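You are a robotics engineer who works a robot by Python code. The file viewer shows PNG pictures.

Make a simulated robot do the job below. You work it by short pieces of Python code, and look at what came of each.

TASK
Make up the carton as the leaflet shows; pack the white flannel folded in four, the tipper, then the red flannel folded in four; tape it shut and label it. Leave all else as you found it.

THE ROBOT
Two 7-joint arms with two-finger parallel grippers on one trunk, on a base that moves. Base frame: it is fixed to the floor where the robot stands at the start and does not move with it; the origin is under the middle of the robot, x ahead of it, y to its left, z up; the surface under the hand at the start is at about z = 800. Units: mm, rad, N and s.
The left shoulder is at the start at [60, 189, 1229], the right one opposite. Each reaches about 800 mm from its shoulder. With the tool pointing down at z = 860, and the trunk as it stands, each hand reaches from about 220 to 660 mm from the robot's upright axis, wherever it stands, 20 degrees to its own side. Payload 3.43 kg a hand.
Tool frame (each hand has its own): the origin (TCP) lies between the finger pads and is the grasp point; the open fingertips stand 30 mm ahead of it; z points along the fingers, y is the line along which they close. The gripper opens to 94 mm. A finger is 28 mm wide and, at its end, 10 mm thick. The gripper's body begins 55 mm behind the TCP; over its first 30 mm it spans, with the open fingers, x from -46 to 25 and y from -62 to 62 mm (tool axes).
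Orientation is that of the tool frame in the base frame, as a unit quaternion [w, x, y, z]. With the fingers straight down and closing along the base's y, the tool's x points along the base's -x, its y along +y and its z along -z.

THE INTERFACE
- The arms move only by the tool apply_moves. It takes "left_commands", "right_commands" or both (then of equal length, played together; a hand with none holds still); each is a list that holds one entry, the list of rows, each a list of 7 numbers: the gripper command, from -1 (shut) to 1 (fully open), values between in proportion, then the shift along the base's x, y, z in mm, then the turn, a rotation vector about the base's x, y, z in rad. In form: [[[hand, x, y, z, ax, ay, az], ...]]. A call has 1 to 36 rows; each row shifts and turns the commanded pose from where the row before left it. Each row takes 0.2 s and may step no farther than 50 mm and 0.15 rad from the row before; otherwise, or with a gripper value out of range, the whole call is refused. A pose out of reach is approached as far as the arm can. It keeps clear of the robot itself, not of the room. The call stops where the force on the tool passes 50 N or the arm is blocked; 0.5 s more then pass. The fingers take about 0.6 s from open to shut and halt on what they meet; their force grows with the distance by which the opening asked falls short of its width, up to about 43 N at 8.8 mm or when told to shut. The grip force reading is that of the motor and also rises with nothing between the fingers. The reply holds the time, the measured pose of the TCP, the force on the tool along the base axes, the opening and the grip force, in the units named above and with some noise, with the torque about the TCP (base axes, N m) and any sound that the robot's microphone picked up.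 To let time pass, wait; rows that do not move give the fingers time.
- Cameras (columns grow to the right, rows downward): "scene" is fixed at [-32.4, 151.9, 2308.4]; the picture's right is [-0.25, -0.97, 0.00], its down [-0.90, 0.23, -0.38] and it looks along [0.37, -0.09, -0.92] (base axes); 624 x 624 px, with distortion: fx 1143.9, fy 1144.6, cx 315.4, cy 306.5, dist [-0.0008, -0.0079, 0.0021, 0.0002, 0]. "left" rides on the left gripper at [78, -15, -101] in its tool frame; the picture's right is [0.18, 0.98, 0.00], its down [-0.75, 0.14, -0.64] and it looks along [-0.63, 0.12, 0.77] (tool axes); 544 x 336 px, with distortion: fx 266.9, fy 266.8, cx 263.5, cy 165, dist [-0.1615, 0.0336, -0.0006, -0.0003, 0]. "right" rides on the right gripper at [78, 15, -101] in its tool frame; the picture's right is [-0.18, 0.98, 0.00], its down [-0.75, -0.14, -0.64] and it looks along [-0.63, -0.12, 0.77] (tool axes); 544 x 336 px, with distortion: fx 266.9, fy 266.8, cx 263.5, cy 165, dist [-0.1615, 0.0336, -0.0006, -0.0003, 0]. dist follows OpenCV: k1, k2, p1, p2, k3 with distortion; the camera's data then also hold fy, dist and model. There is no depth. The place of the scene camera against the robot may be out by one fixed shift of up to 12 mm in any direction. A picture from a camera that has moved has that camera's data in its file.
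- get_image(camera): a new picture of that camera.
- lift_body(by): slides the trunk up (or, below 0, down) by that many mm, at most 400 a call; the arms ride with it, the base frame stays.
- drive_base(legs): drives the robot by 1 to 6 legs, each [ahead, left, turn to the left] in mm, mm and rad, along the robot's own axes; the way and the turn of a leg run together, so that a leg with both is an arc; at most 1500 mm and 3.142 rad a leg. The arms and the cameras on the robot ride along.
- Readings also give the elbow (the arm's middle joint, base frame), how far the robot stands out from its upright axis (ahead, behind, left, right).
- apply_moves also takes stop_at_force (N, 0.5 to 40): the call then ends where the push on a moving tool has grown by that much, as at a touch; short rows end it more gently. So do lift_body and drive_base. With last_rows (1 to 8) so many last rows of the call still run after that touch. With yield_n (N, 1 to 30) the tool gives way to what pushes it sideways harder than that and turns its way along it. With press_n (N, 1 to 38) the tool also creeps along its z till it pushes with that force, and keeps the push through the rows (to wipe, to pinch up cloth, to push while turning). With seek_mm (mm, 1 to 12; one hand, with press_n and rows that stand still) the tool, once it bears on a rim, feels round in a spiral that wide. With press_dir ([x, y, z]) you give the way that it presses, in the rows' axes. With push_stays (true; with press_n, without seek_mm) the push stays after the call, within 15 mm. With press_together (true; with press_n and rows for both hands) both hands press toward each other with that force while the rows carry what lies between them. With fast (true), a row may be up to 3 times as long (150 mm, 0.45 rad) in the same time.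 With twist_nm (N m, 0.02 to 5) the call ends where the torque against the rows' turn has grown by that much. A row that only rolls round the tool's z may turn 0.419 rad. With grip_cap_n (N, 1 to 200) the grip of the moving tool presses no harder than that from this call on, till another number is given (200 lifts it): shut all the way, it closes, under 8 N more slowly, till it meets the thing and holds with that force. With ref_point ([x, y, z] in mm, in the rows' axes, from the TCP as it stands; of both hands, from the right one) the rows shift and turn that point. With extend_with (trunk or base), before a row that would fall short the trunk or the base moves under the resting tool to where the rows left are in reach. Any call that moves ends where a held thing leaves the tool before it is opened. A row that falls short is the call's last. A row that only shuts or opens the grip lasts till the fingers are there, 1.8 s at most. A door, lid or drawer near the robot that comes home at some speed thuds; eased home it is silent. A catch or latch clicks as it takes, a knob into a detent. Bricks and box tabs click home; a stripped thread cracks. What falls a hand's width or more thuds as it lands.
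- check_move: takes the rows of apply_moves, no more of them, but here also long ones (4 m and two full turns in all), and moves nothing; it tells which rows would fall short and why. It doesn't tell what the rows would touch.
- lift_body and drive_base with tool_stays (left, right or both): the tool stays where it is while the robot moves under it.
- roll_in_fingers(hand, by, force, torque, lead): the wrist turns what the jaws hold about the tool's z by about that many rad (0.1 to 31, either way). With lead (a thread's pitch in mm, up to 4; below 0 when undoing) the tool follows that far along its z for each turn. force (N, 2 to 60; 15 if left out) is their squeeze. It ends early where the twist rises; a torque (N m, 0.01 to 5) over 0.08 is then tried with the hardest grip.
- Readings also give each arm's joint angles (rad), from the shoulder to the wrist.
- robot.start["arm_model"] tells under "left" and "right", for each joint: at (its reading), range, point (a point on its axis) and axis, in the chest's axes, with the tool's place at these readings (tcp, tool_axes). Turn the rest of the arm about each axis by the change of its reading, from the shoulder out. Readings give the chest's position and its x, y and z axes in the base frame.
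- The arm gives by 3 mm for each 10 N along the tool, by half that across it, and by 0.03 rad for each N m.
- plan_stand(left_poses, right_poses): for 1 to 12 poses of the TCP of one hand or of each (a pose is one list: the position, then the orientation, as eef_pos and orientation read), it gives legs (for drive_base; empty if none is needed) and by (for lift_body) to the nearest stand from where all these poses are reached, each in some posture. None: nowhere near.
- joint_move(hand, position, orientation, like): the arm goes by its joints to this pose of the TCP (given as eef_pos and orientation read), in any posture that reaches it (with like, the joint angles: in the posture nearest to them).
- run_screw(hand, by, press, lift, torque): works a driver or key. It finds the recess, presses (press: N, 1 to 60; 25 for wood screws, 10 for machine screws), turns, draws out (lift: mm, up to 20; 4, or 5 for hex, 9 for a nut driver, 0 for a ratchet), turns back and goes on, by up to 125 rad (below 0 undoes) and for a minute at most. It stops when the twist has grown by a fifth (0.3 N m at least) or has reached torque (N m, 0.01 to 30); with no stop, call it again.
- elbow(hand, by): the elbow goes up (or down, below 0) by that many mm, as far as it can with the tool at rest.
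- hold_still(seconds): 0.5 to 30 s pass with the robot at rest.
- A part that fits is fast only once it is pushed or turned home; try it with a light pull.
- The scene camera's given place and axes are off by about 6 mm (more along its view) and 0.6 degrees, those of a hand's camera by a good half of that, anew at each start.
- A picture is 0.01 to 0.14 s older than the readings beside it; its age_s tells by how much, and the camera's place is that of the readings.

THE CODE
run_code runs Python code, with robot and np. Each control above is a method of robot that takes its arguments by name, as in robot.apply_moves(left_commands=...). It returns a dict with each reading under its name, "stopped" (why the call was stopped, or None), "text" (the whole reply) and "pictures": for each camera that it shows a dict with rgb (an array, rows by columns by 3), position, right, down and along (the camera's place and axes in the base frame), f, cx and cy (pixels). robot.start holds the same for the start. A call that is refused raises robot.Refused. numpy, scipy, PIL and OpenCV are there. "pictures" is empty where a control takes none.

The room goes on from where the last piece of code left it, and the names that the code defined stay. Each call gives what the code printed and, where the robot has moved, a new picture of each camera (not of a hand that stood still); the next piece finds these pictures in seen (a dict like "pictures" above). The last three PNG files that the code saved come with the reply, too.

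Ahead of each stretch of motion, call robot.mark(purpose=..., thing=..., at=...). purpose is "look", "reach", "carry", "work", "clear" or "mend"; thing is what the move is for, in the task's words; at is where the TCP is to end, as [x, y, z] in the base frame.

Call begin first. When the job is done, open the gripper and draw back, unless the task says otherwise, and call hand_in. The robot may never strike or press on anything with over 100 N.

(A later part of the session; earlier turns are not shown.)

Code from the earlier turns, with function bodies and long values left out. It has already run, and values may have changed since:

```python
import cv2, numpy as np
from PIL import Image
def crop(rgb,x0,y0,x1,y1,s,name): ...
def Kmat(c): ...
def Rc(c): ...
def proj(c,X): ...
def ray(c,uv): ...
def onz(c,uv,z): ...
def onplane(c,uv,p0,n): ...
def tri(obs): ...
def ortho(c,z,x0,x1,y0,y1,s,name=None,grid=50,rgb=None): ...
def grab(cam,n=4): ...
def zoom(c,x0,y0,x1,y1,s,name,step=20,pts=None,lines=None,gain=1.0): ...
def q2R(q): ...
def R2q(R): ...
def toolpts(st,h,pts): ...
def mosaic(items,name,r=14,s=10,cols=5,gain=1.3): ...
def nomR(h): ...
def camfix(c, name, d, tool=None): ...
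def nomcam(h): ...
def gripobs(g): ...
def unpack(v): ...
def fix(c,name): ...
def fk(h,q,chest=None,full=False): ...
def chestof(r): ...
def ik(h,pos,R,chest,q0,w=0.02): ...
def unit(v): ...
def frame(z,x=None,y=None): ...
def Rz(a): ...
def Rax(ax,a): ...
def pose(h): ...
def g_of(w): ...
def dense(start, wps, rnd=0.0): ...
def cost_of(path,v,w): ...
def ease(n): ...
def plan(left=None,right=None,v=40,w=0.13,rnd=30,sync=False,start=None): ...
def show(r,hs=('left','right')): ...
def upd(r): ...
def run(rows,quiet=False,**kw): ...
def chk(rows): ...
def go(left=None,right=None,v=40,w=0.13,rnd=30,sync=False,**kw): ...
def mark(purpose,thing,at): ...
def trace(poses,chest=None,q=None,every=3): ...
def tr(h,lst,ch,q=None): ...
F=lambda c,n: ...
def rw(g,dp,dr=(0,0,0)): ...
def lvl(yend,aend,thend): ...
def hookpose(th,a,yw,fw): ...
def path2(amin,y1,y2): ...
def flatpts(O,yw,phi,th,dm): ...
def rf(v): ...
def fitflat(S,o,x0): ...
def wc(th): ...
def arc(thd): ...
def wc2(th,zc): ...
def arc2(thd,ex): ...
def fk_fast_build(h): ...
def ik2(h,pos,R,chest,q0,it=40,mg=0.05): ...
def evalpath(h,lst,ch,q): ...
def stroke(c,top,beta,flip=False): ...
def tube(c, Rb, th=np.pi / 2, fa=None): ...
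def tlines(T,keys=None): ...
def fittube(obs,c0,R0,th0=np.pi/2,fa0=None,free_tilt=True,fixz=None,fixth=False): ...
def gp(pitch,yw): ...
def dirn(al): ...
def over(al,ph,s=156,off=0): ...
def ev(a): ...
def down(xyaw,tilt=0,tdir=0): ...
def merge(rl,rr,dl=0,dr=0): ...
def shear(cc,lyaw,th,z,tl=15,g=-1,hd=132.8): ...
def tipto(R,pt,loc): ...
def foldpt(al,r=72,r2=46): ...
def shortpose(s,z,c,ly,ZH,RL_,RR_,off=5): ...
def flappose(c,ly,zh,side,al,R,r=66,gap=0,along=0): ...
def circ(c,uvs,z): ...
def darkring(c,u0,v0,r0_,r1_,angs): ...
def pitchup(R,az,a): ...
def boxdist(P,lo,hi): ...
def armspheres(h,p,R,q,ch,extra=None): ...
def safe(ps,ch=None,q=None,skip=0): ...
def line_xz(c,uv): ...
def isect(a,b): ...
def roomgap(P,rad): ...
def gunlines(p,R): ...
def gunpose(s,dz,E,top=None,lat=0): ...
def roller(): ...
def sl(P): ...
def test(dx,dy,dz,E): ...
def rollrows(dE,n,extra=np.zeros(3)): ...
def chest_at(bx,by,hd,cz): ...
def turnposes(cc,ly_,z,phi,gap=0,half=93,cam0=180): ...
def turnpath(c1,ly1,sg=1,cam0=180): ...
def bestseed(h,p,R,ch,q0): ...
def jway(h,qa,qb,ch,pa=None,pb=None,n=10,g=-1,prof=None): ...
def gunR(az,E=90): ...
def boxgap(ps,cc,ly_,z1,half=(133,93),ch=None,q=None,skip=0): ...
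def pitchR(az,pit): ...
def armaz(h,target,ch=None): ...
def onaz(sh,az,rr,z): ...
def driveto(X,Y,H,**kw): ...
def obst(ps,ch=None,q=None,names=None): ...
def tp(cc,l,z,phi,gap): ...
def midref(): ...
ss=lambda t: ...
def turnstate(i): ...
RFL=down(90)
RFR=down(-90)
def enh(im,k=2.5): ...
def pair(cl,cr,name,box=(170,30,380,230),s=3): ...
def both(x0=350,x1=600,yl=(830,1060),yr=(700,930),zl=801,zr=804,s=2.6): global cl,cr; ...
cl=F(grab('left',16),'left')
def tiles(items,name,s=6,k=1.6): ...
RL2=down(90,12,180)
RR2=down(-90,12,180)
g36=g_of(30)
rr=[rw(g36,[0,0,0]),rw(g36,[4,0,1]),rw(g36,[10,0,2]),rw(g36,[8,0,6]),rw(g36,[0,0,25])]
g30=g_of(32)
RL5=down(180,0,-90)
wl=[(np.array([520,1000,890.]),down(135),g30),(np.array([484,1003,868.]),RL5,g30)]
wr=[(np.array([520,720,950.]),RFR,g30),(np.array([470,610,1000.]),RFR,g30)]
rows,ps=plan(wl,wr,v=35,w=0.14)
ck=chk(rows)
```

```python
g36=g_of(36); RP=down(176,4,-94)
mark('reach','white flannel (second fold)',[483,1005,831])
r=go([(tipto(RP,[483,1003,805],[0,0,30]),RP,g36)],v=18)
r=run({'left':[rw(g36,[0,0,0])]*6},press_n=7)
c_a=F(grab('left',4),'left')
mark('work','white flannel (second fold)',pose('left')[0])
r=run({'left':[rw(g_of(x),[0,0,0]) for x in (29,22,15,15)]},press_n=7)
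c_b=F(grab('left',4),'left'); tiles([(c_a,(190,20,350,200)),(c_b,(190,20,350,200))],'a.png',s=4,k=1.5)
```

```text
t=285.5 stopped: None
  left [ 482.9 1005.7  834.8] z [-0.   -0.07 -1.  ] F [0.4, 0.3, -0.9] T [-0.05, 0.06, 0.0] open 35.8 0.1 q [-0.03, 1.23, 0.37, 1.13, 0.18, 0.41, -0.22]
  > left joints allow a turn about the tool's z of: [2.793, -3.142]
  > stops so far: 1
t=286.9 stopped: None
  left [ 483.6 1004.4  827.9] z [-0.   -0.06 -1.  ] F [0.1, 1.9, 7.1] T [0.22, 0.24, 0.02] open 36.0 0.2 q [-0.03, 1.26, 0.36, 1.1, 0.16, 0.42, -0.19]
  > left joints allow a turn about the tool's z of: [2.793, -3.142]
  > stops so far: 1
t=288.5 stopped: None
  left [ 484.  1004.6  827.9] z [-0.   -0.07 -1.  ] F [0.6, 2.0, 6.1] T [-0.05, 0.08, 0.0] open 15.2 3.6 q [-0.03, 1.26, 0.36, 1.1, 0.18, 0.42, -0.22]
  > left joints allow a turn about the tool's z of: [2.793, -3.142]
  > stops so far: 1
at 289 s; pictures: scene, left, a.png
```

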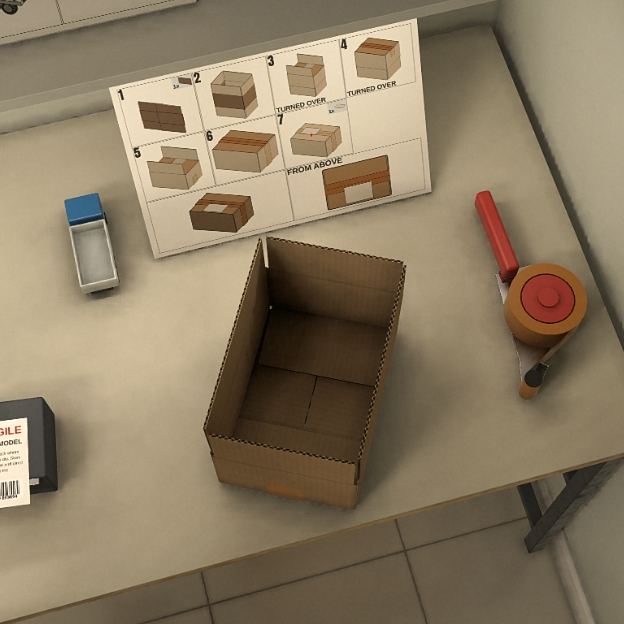

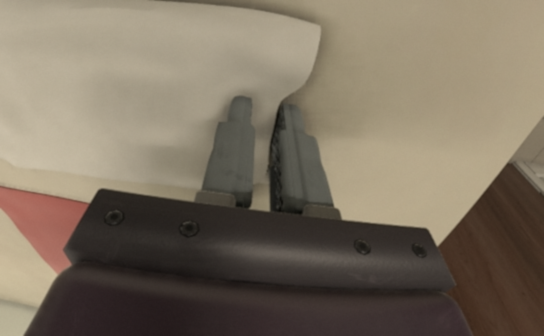

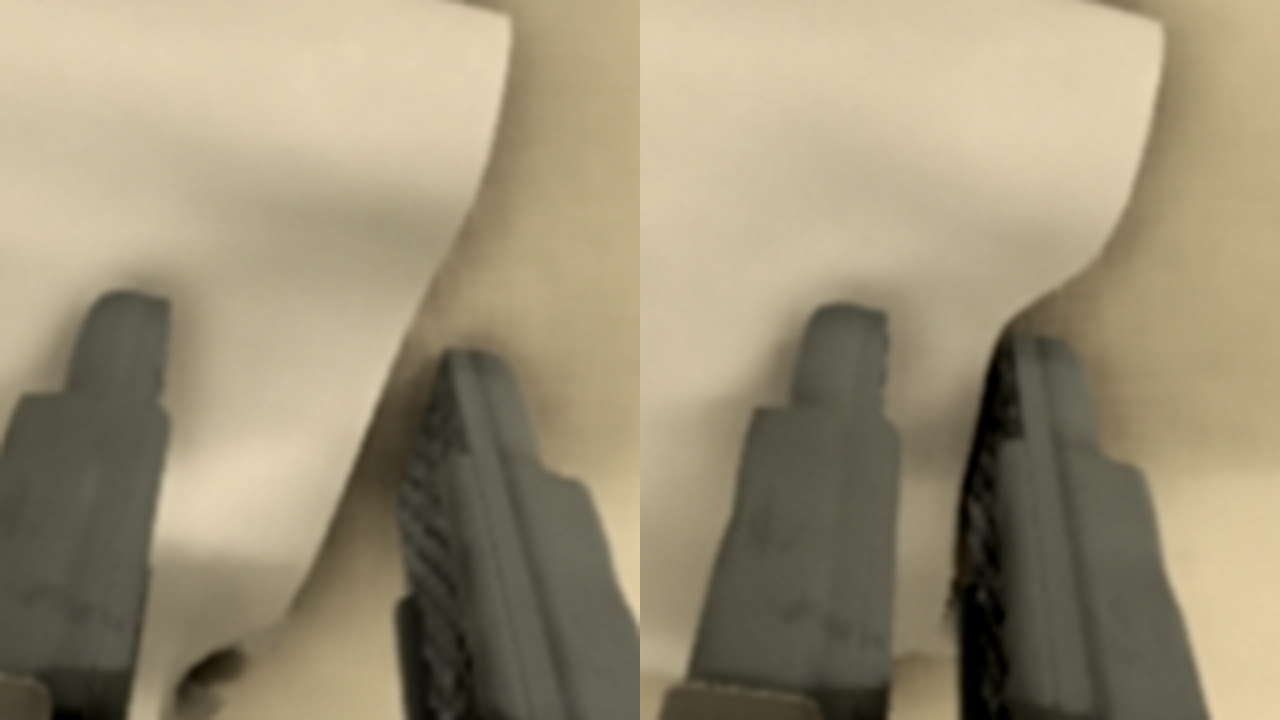

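```python
r=run({'left':[rw(g_of(8),[0,0,0]),rw(-1,[0,0,0]),rw(-1,[0,0,0]),rw(-1,[0,0,0])]},press_n=6)
c_a=F(grab('left',4),'left')
pl,_=pose('left')
r=go([(pl+[0,-6,25],RP,-1),(np.array([484,965,895.]),down(178),-1)],v=18)
both(380,600,(820,1060),(720,1040),s=2.6); tiles([(c_a,(190,0,350,200)),(cl,(190,0,350,200))],'c.png',s=4,k=1.5)
```

```text
t=294.5 stopped: None
  left [ 484.5 1004.9  829.7] z [-0.   -0.07 -1.  ] F [0.7, 2.2, 6.3] T [-0.07, 0.06, 0.0] open 8.2 6.9 q [-0.03, 1.26, 0.36, 1.1, 0.18, 0.42, -0.22]
  > left joints allow a turn about the tool's z of: [2.793, -3.142]
  > stops so far: 1
t=296.2 stopped: None
  left [483.2 964.4 893. ] z [-0.01 -0.   -1.  ] F [0.9, 0.2, -0.4] T [-0.06, 0.13, -0.02] open 2.0 34.1 q [-0.15, 1.07, 0.37, 1.25, 0.0, 0.46, 0.1]
  > left joints allow a turn about the tool's z of: [2.967, -2.793]
  > stops so far: 1
at 296 s; pictures: scene, left, b.png, a.png, c.png
```

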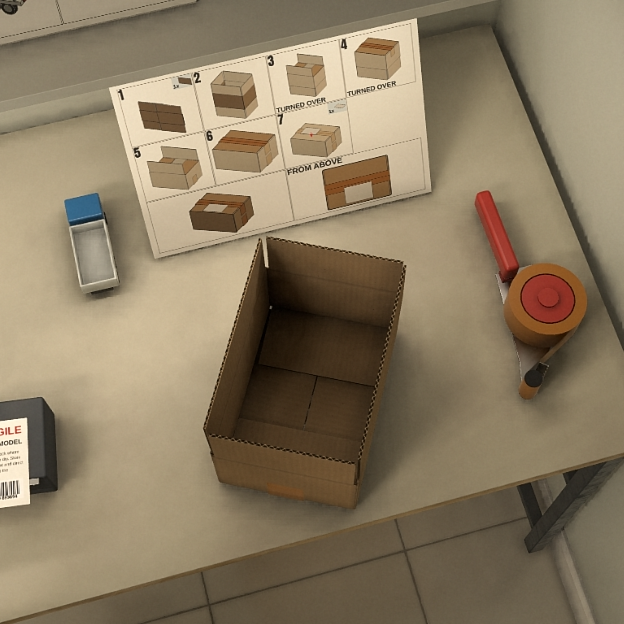

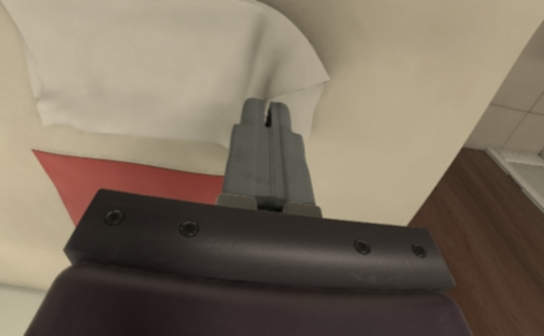

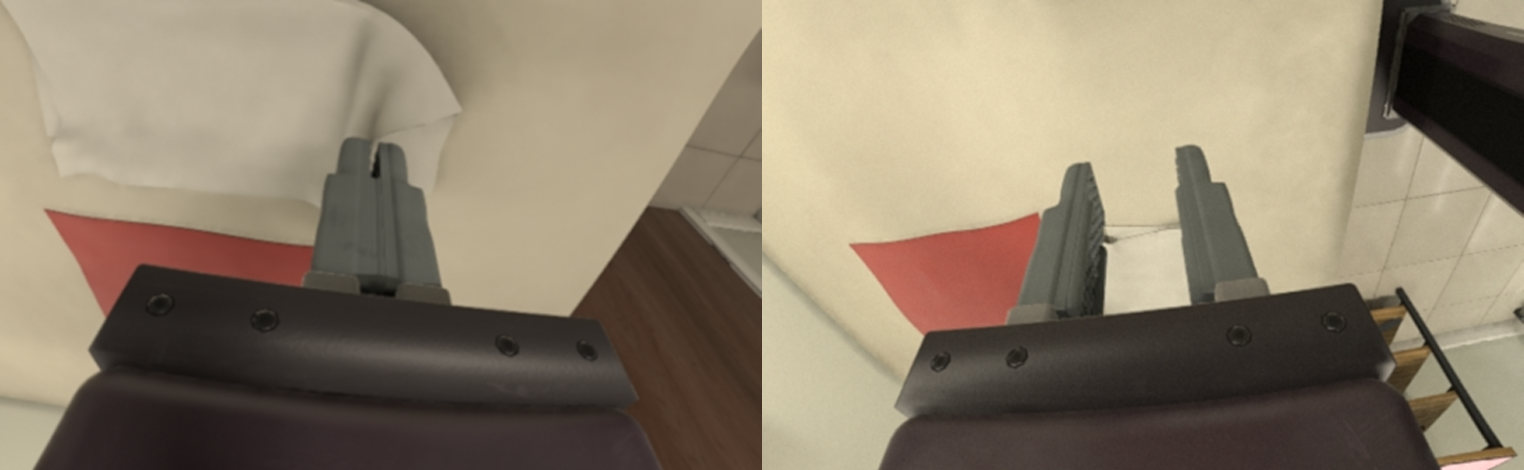

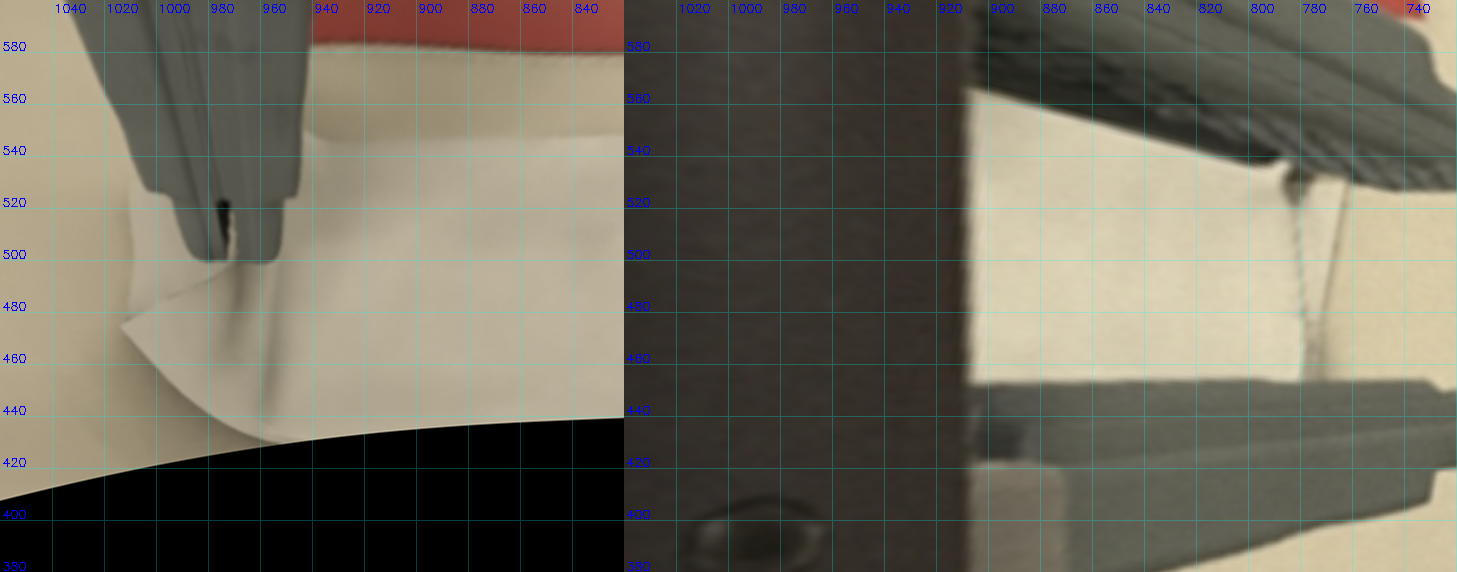

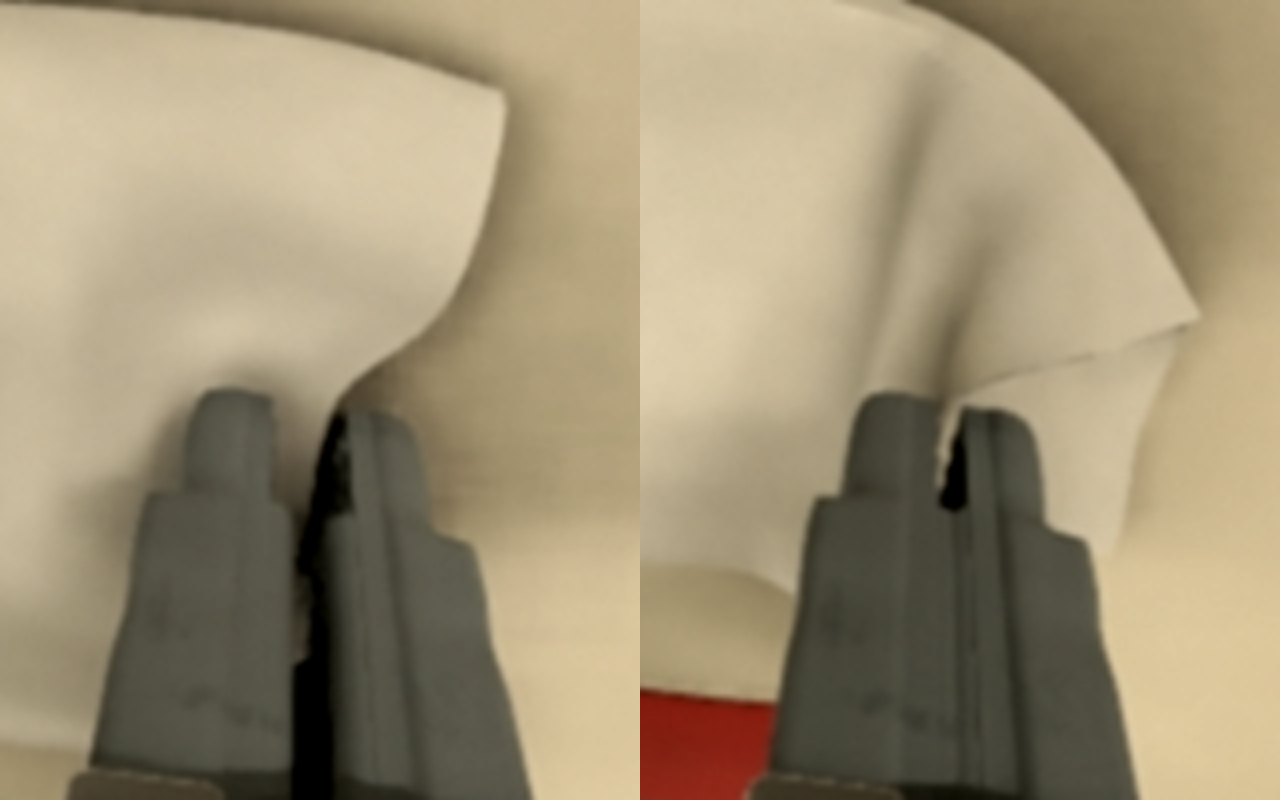

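```python
g44=g_of(46); RP=down(178,2,-92)
mark('mend','white flannel (second fold)',[484,996,829])
r=go([(np.array([484,986,860.]),RP,-1),(np.array([484,992,843.]),RP,-1)],v=18)
r=run({'left':[rw(g44,[0,0,0]),rw(g44,[0,4,0]),rw(g44,[0,1,-4]),rw(g44,[0,0,-4])]},quiet=True)
c_a=F(grab('left',4),'left')
r=run({'left':[rw(g44,[0,0,0])]*6},press_n=10)
c_b=F(grab('left',4),'left'); tiles([(c_a,(170,0,370,200)),(c_b,(170,0,370,200))],'a.png',s=3.5,k=1.8)
ortho(c_b,801,420,560,930,1050,6,'b.png',grid=10);
```

```text
t=297.5 stopped: None
  left [483.2 992.  842.9] z [ 0.01 -0.03 -1.  ] F [0.5, 0.7, -0.3] T [-0.1, 0.08, -0.03] open 2.0 33.9 q [-0.08, 1.2, 0.37, 1.15, 0.07, 0.4, -0.03]
  > left joints allow a turn about the tool's z of: [2.967, -2.967]
  > stops so far: 1
t=300.6 stopped: None
  left [484.1 996.9 827.2] z [ 0.   -0.03 -1.  ] F [-1.1, 0.5, 12.1] T [-0.11, 0.28, -0.04] open 46.0 0.0 q [-0.06, 1.27, 0.36, 1.1, 0.08, 0.41, -0.05]
  > left joints allow a turn about the tool's z of: [2.967, -2.967]
  > stops so far: 1
at 301 s; pictures: scene, left, a.png, b.png
```

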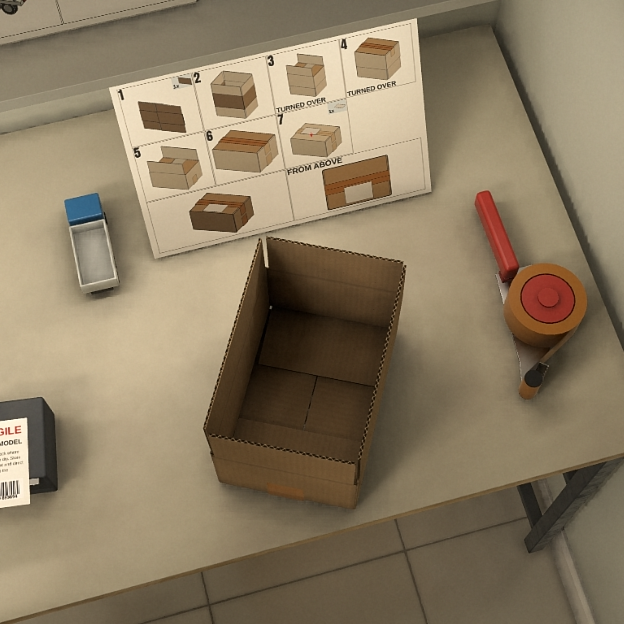

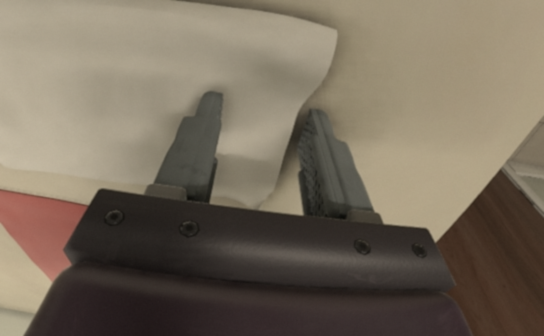

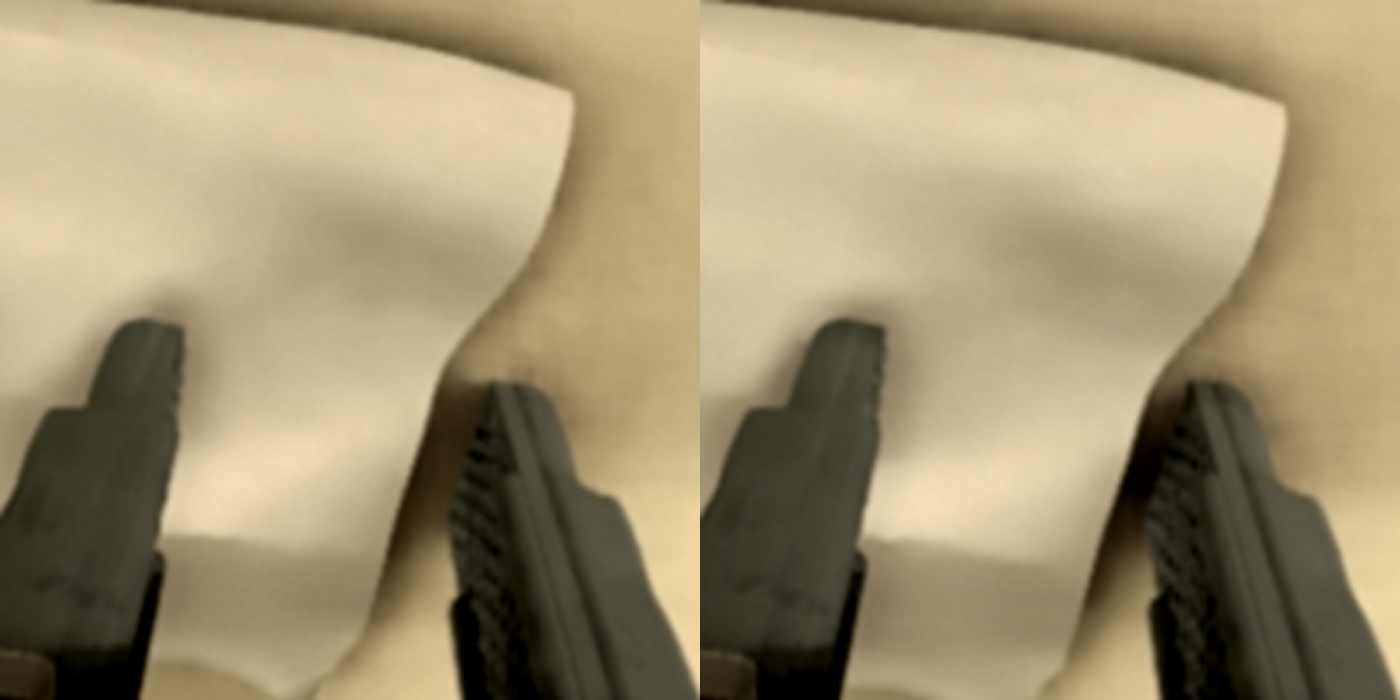

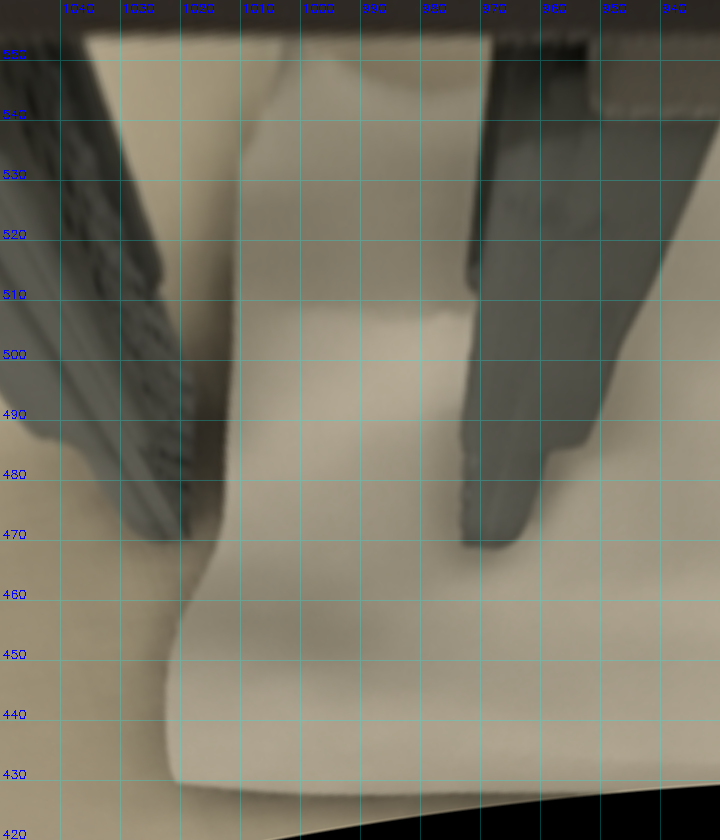

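```python
mark('work','white flannel (second fold)',pose('left')[0])
r=run({'left':[rw(-1,[0,0,0])]*3},press_n=10)
c_a=F(grab('left',4),'left')
pl,_=pose('left')
r=go([(pl+[0,-5,25],RP,-1),(np.array([484,965,885.]),down(179),-1)],v=18)
cl=F(grab('left',4),'left'); tiles([(c_a,(170,0,370,200)),(cl,(170,0,370,200))],'a.png',s=3.5,k=1.8)
```

```text
t=302.0 stopped: None
  left [485.  996.4 828.2] z [ 0.   -0.03 -1.  ] F [0.8, -0.1, 9.8] T [-0.13, 0.13, 0.0] open 2.5 43.0 q [-0.06, 1.26, 0.36, 1.1, 0.09, 0.42, -0.06]
  > left joints allow a turn about the tool's z of: [2.967, -2.967]
  > stops so far: 1
t=303.8 stopped: None
  left [482.9 965.3 880.6] z [ 0.  0. -1.] F [0.7, 0.1, -0.4] T [-0.03, 0.09, 0.01] open 2.5 43.0 q [-0.15, 1.09, 0.38, 1.23, -0.01, 0.44, 0.14]
  > left joints allow a turn about the tool's z of: [3.142, -2.793]
  > stops so far: 1
at 304 s; pictures: scene, left, a.png
```

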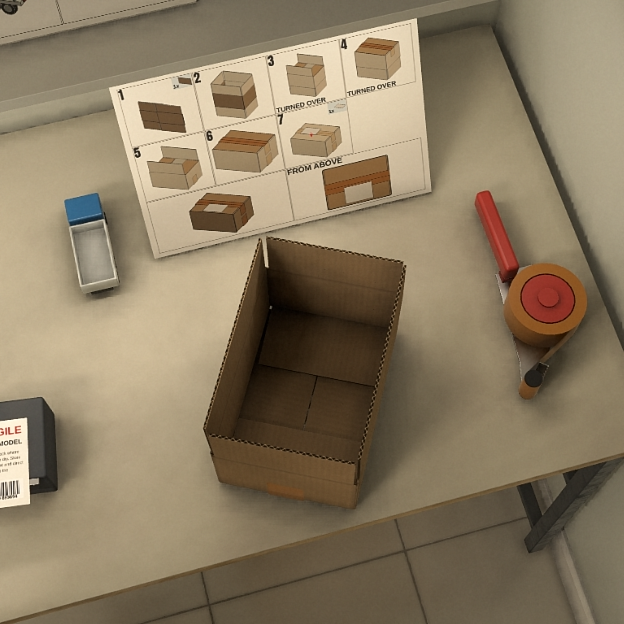

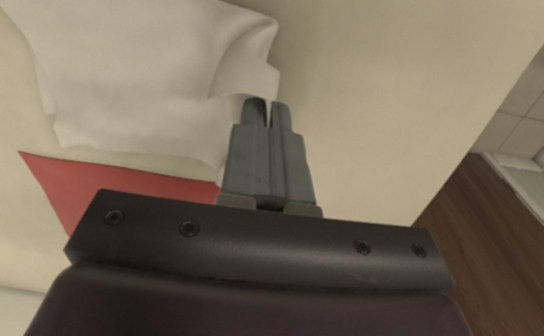

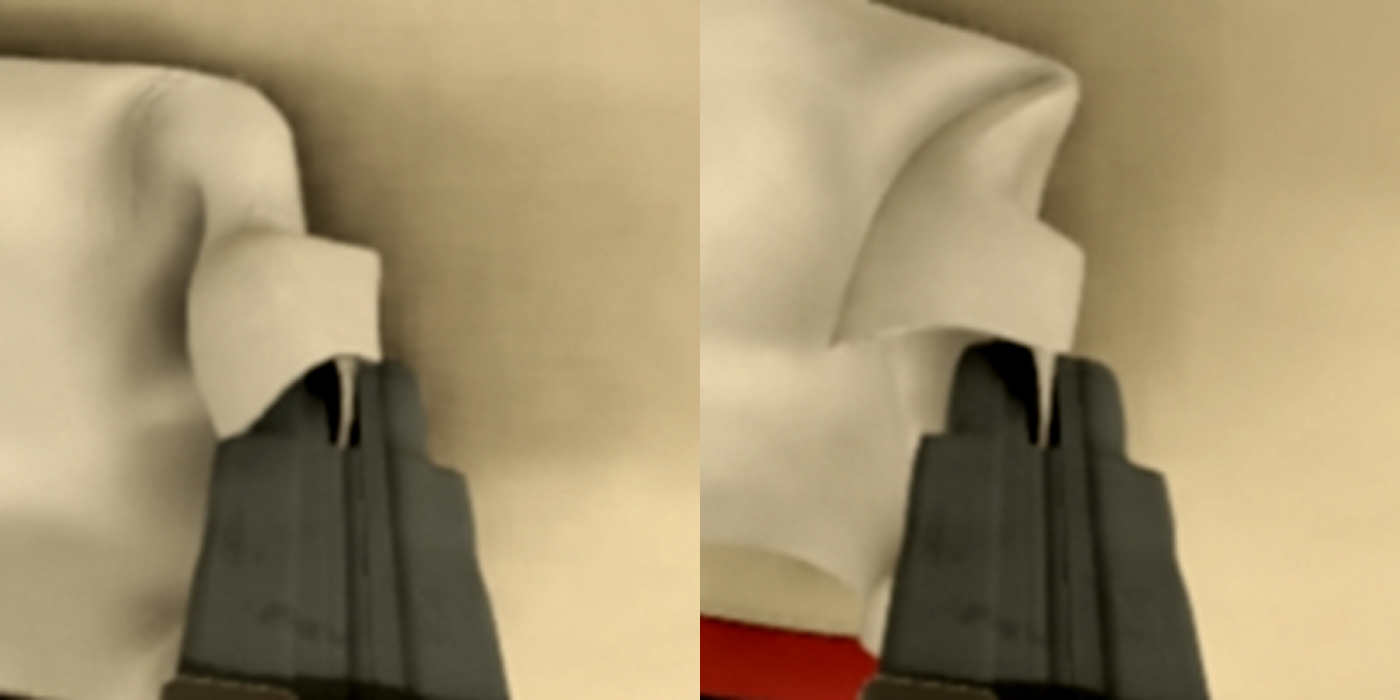

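```python
cr=F(grab('right',4),'right'); cl=F(grab('left',8),'left')
a=ortho(cl,803,390,600,740,1040,3,grid=20); b_=ortho(cr,806,390,600,740,940,3,grid=20); Image.fromarray(np.hstack([a,b_])).save('a.png')
zoom(cl,0,0,340,200,4,'b.png',gain=0.8)
```

```text
at 304 s; pictures: a.png, b.png
```

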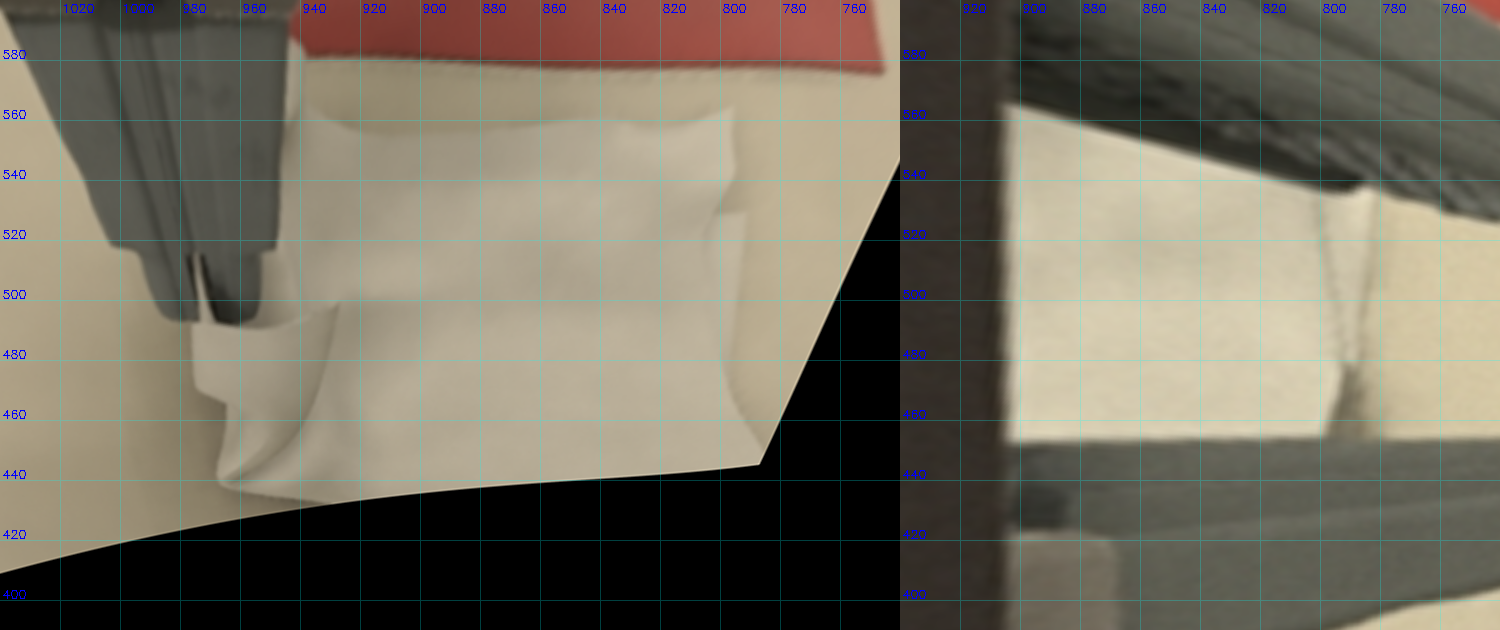

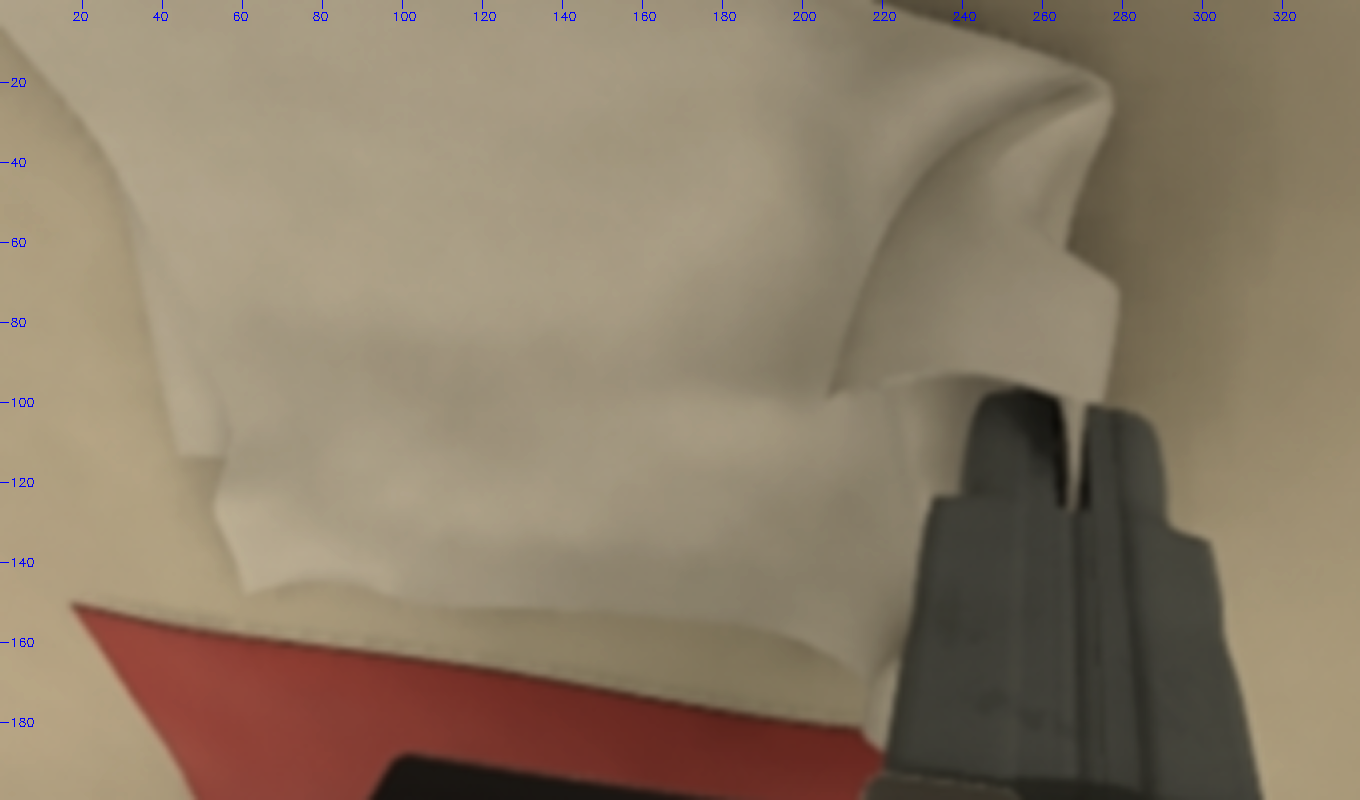

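```python
mark('work','white flannel (second fold)',[486,845,850])
wl=[(np.array([484,938,897.]),down(180),-1),(np.array([485,903,899.]),down(180),-1),(np.array([486,866,876.]),down(180,6,90),-1),(np.array([486,842,851.]),down(180,12,90),-1)]
rows,ps=plan(wl,v=16,w=0.08,rnd=12); ck=chk(rows)
if 'every row' in ck['text']:
    r=run(rows)
    cr=F(grab('right',4),'right'); cl=F(grab('left',8),'left')
    a=ortho(cl,805,390,600,740,1000,3,grid=20); b_=ortho(cr,808,390,600,740,940,3,grid=20); Image.fromarray(np.hstack([a,b_])).save('a.png')
    tiles([(cl,(150,0,420,200)),(cr,(190,110,360,310))],'b.png',s=3.2,k=1.6)
```

```text
10 rows: every row is in reach
t=306.5 stopped: None
  left [485.8 842.5 850.1] z [-0.    0.21 -0.98] F [0.9, -0.8, -0.5] T [0.08, 0.13, 0.04] open 2.5 42.8 q [-0.48, 1.4, 0.22, 0.88, -0.27, 0.76, 0.68]
  > left joints allow a turn about the tool's z of: [3.665, -2.269]
  > stops so far: 1
at 306 s; pictures: scene, left, a.png, b.png
```

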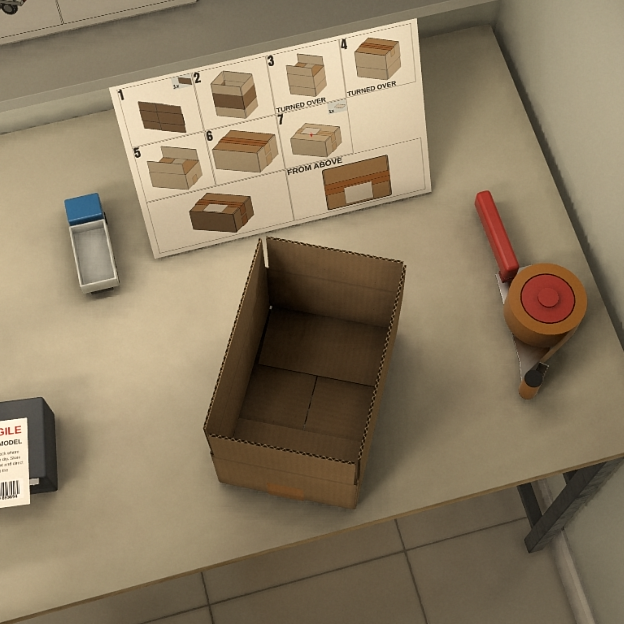

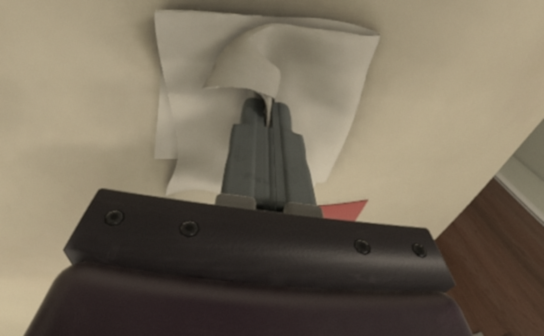

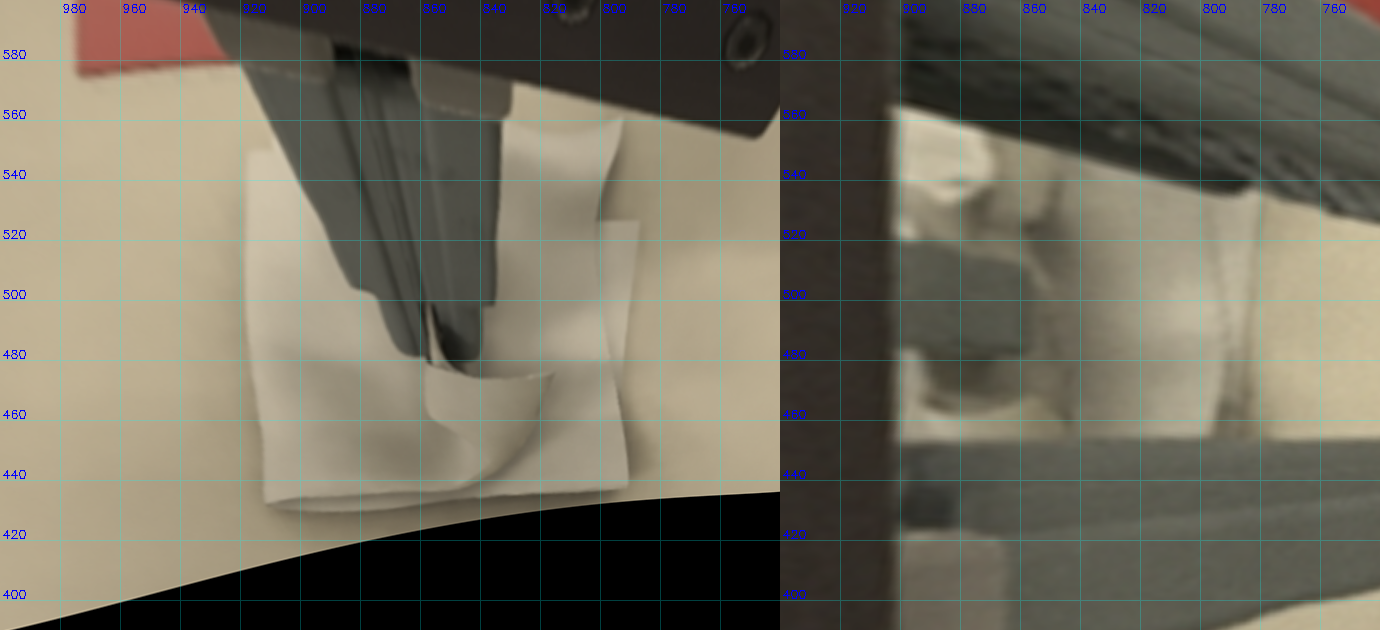

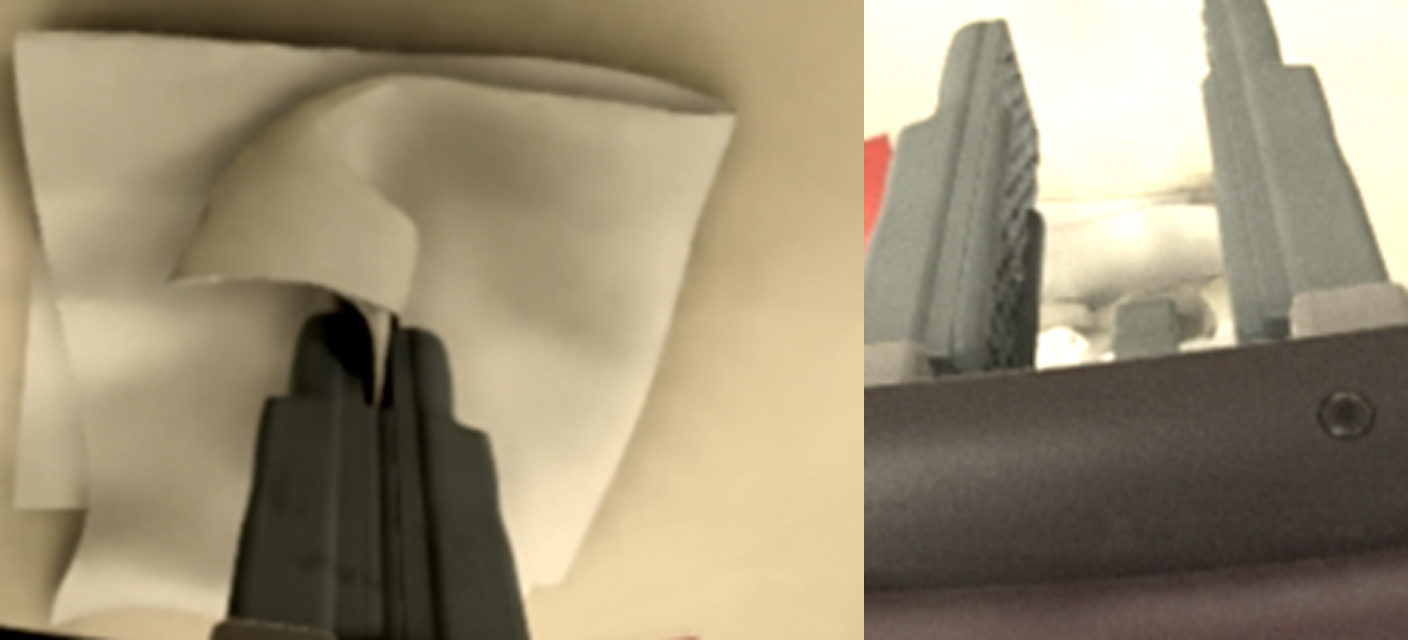

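```python
g30=g_of(30); p0,R0=pose('left')
wl=[(np.array([486,815,850.]),down(180,6,90),g30),(np.array([486,783,849.]),down(180),g30),(np.array([484,790,885.]),down(180),g30),(np.array([486,850,915.]),down(180),g30)]
rows,ps=plan(wl,v=16,w=0.08,rnd=10,start={'left':(p0,R0,g30)}); rows['left']=[rw(g30,[0,0,0])]+rows['left']; ck=chk(rows); safe(ps)
mark('clear','white flannel',wl[-1][0])
if 'every row' in ck['text']:
    r=run(rows)
    cr=F(grab('right',4),'right'); cl=F(grab('left',8),'left')
    a=ortho(cl,808,390,600,740,1000,3,grid=20); b_=ortho(cr,811,390,600,740,940,3,grid=20); Image.fromarray(np.hstack([a,b_])).save('a.png')
    tiles([(cl,(130,0,400,200)),(cr,(190,110,360,310))],'b.png',s=3.2,k=1.6)
```

```text
12 rows: every row is in reach
gaps {('left', 'table'): (15, 0), 'arms': (83, 3)}
t=309.5 stopped: None
  left [486.2 850.1 915.2] z [-0.   -0.01 -1.  ] F [0.7, 0.4, -0.2] T [-0.06, 0.11, 0.01] open 29.5 0.1 q [-0.38, 1.09, 0.32, 1.14, 0.01, 0.59, 0.37]
  > left joints allow a turn about the tool's z of: [3.316, -2.618]
  > stops so far: 1
at 310 s; pictures: scene, left, a.png, b.png
```

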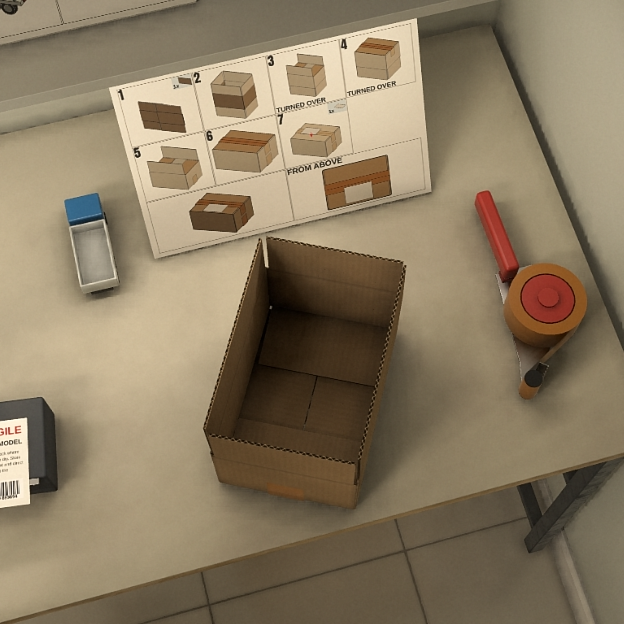

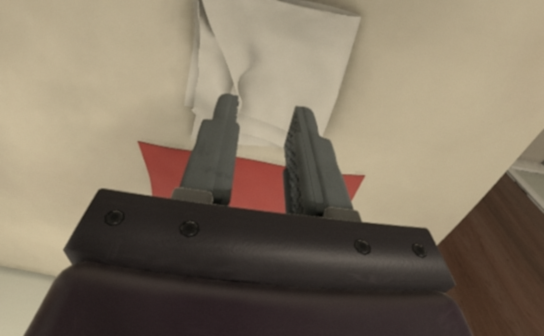

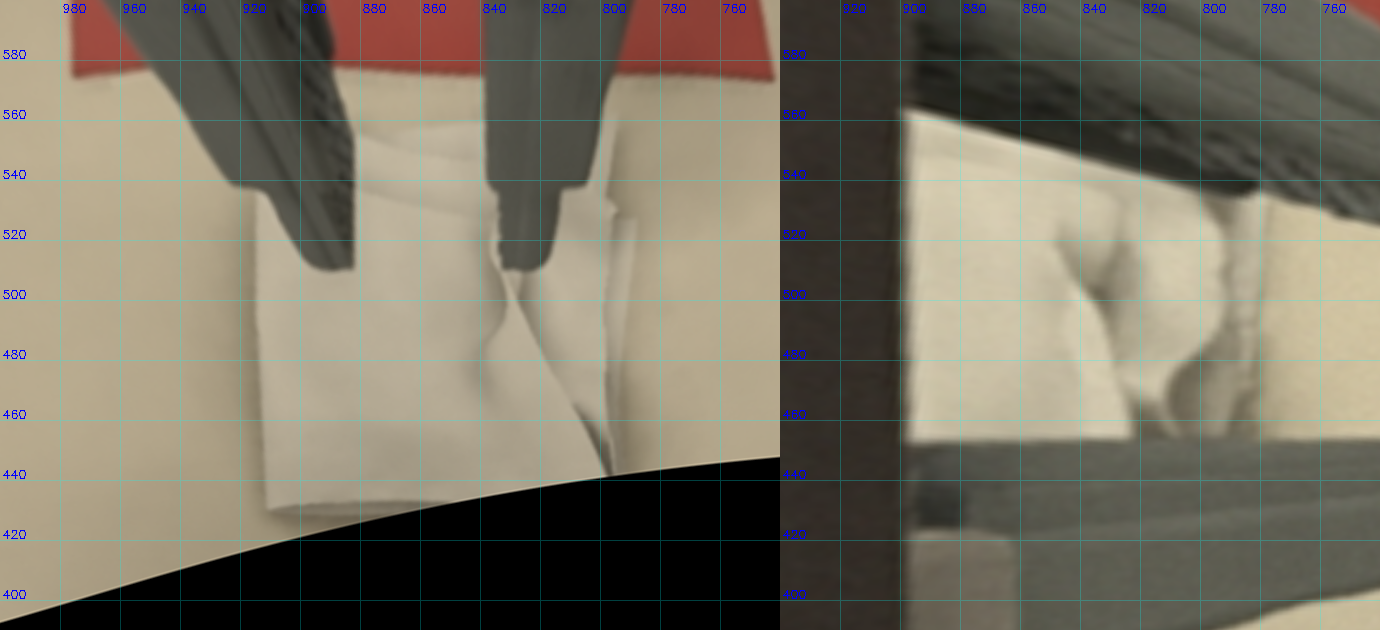

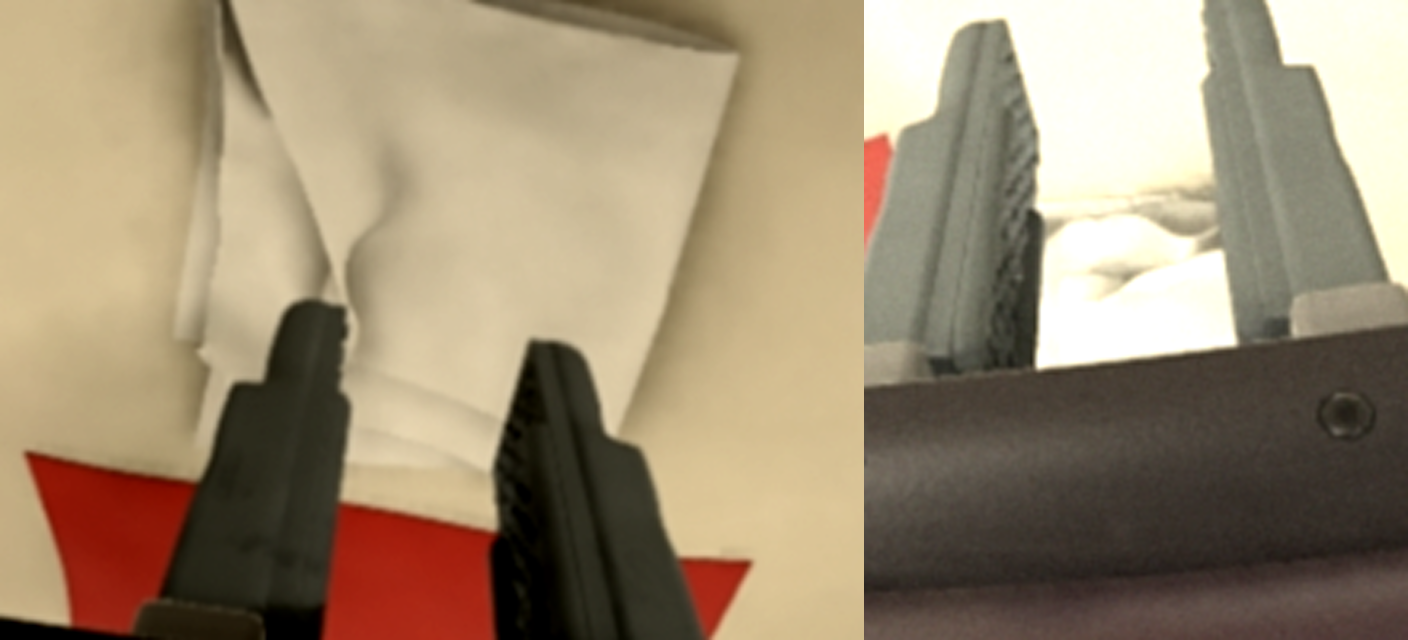

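```python
g44=g_of(44); RP=down(182,2,-88)
mark('reach','white flannel',[493,900,829])
r=go([(np.array([492,890,880.]),down(181),g44)],v=25)
cl=F(grab('left',12),'left'); ortho(cl,810,400,600,760,960,4,'a.png',grid=20); tiles([(cl,(60,0,380,200))],'b.png',s=4,k=2)
```

```text
t=310.9 stopped: None
  left [492.3 890.  880. ] z [-0.01  0.01 -1.  ] F [0.9, -0.1, -0.2] T [0.01, 0.13, 0.01] open 44.5 0.0 q [-0.3, 1.18, 0.33, 1.09, -0.0, 0.55, 0.31]
  > left joints allow a turn about the tool's z of: [3.316, -2.618]
  > stops so far: 1
at 311 s; pictures: scene, left, a.png, b.png
```

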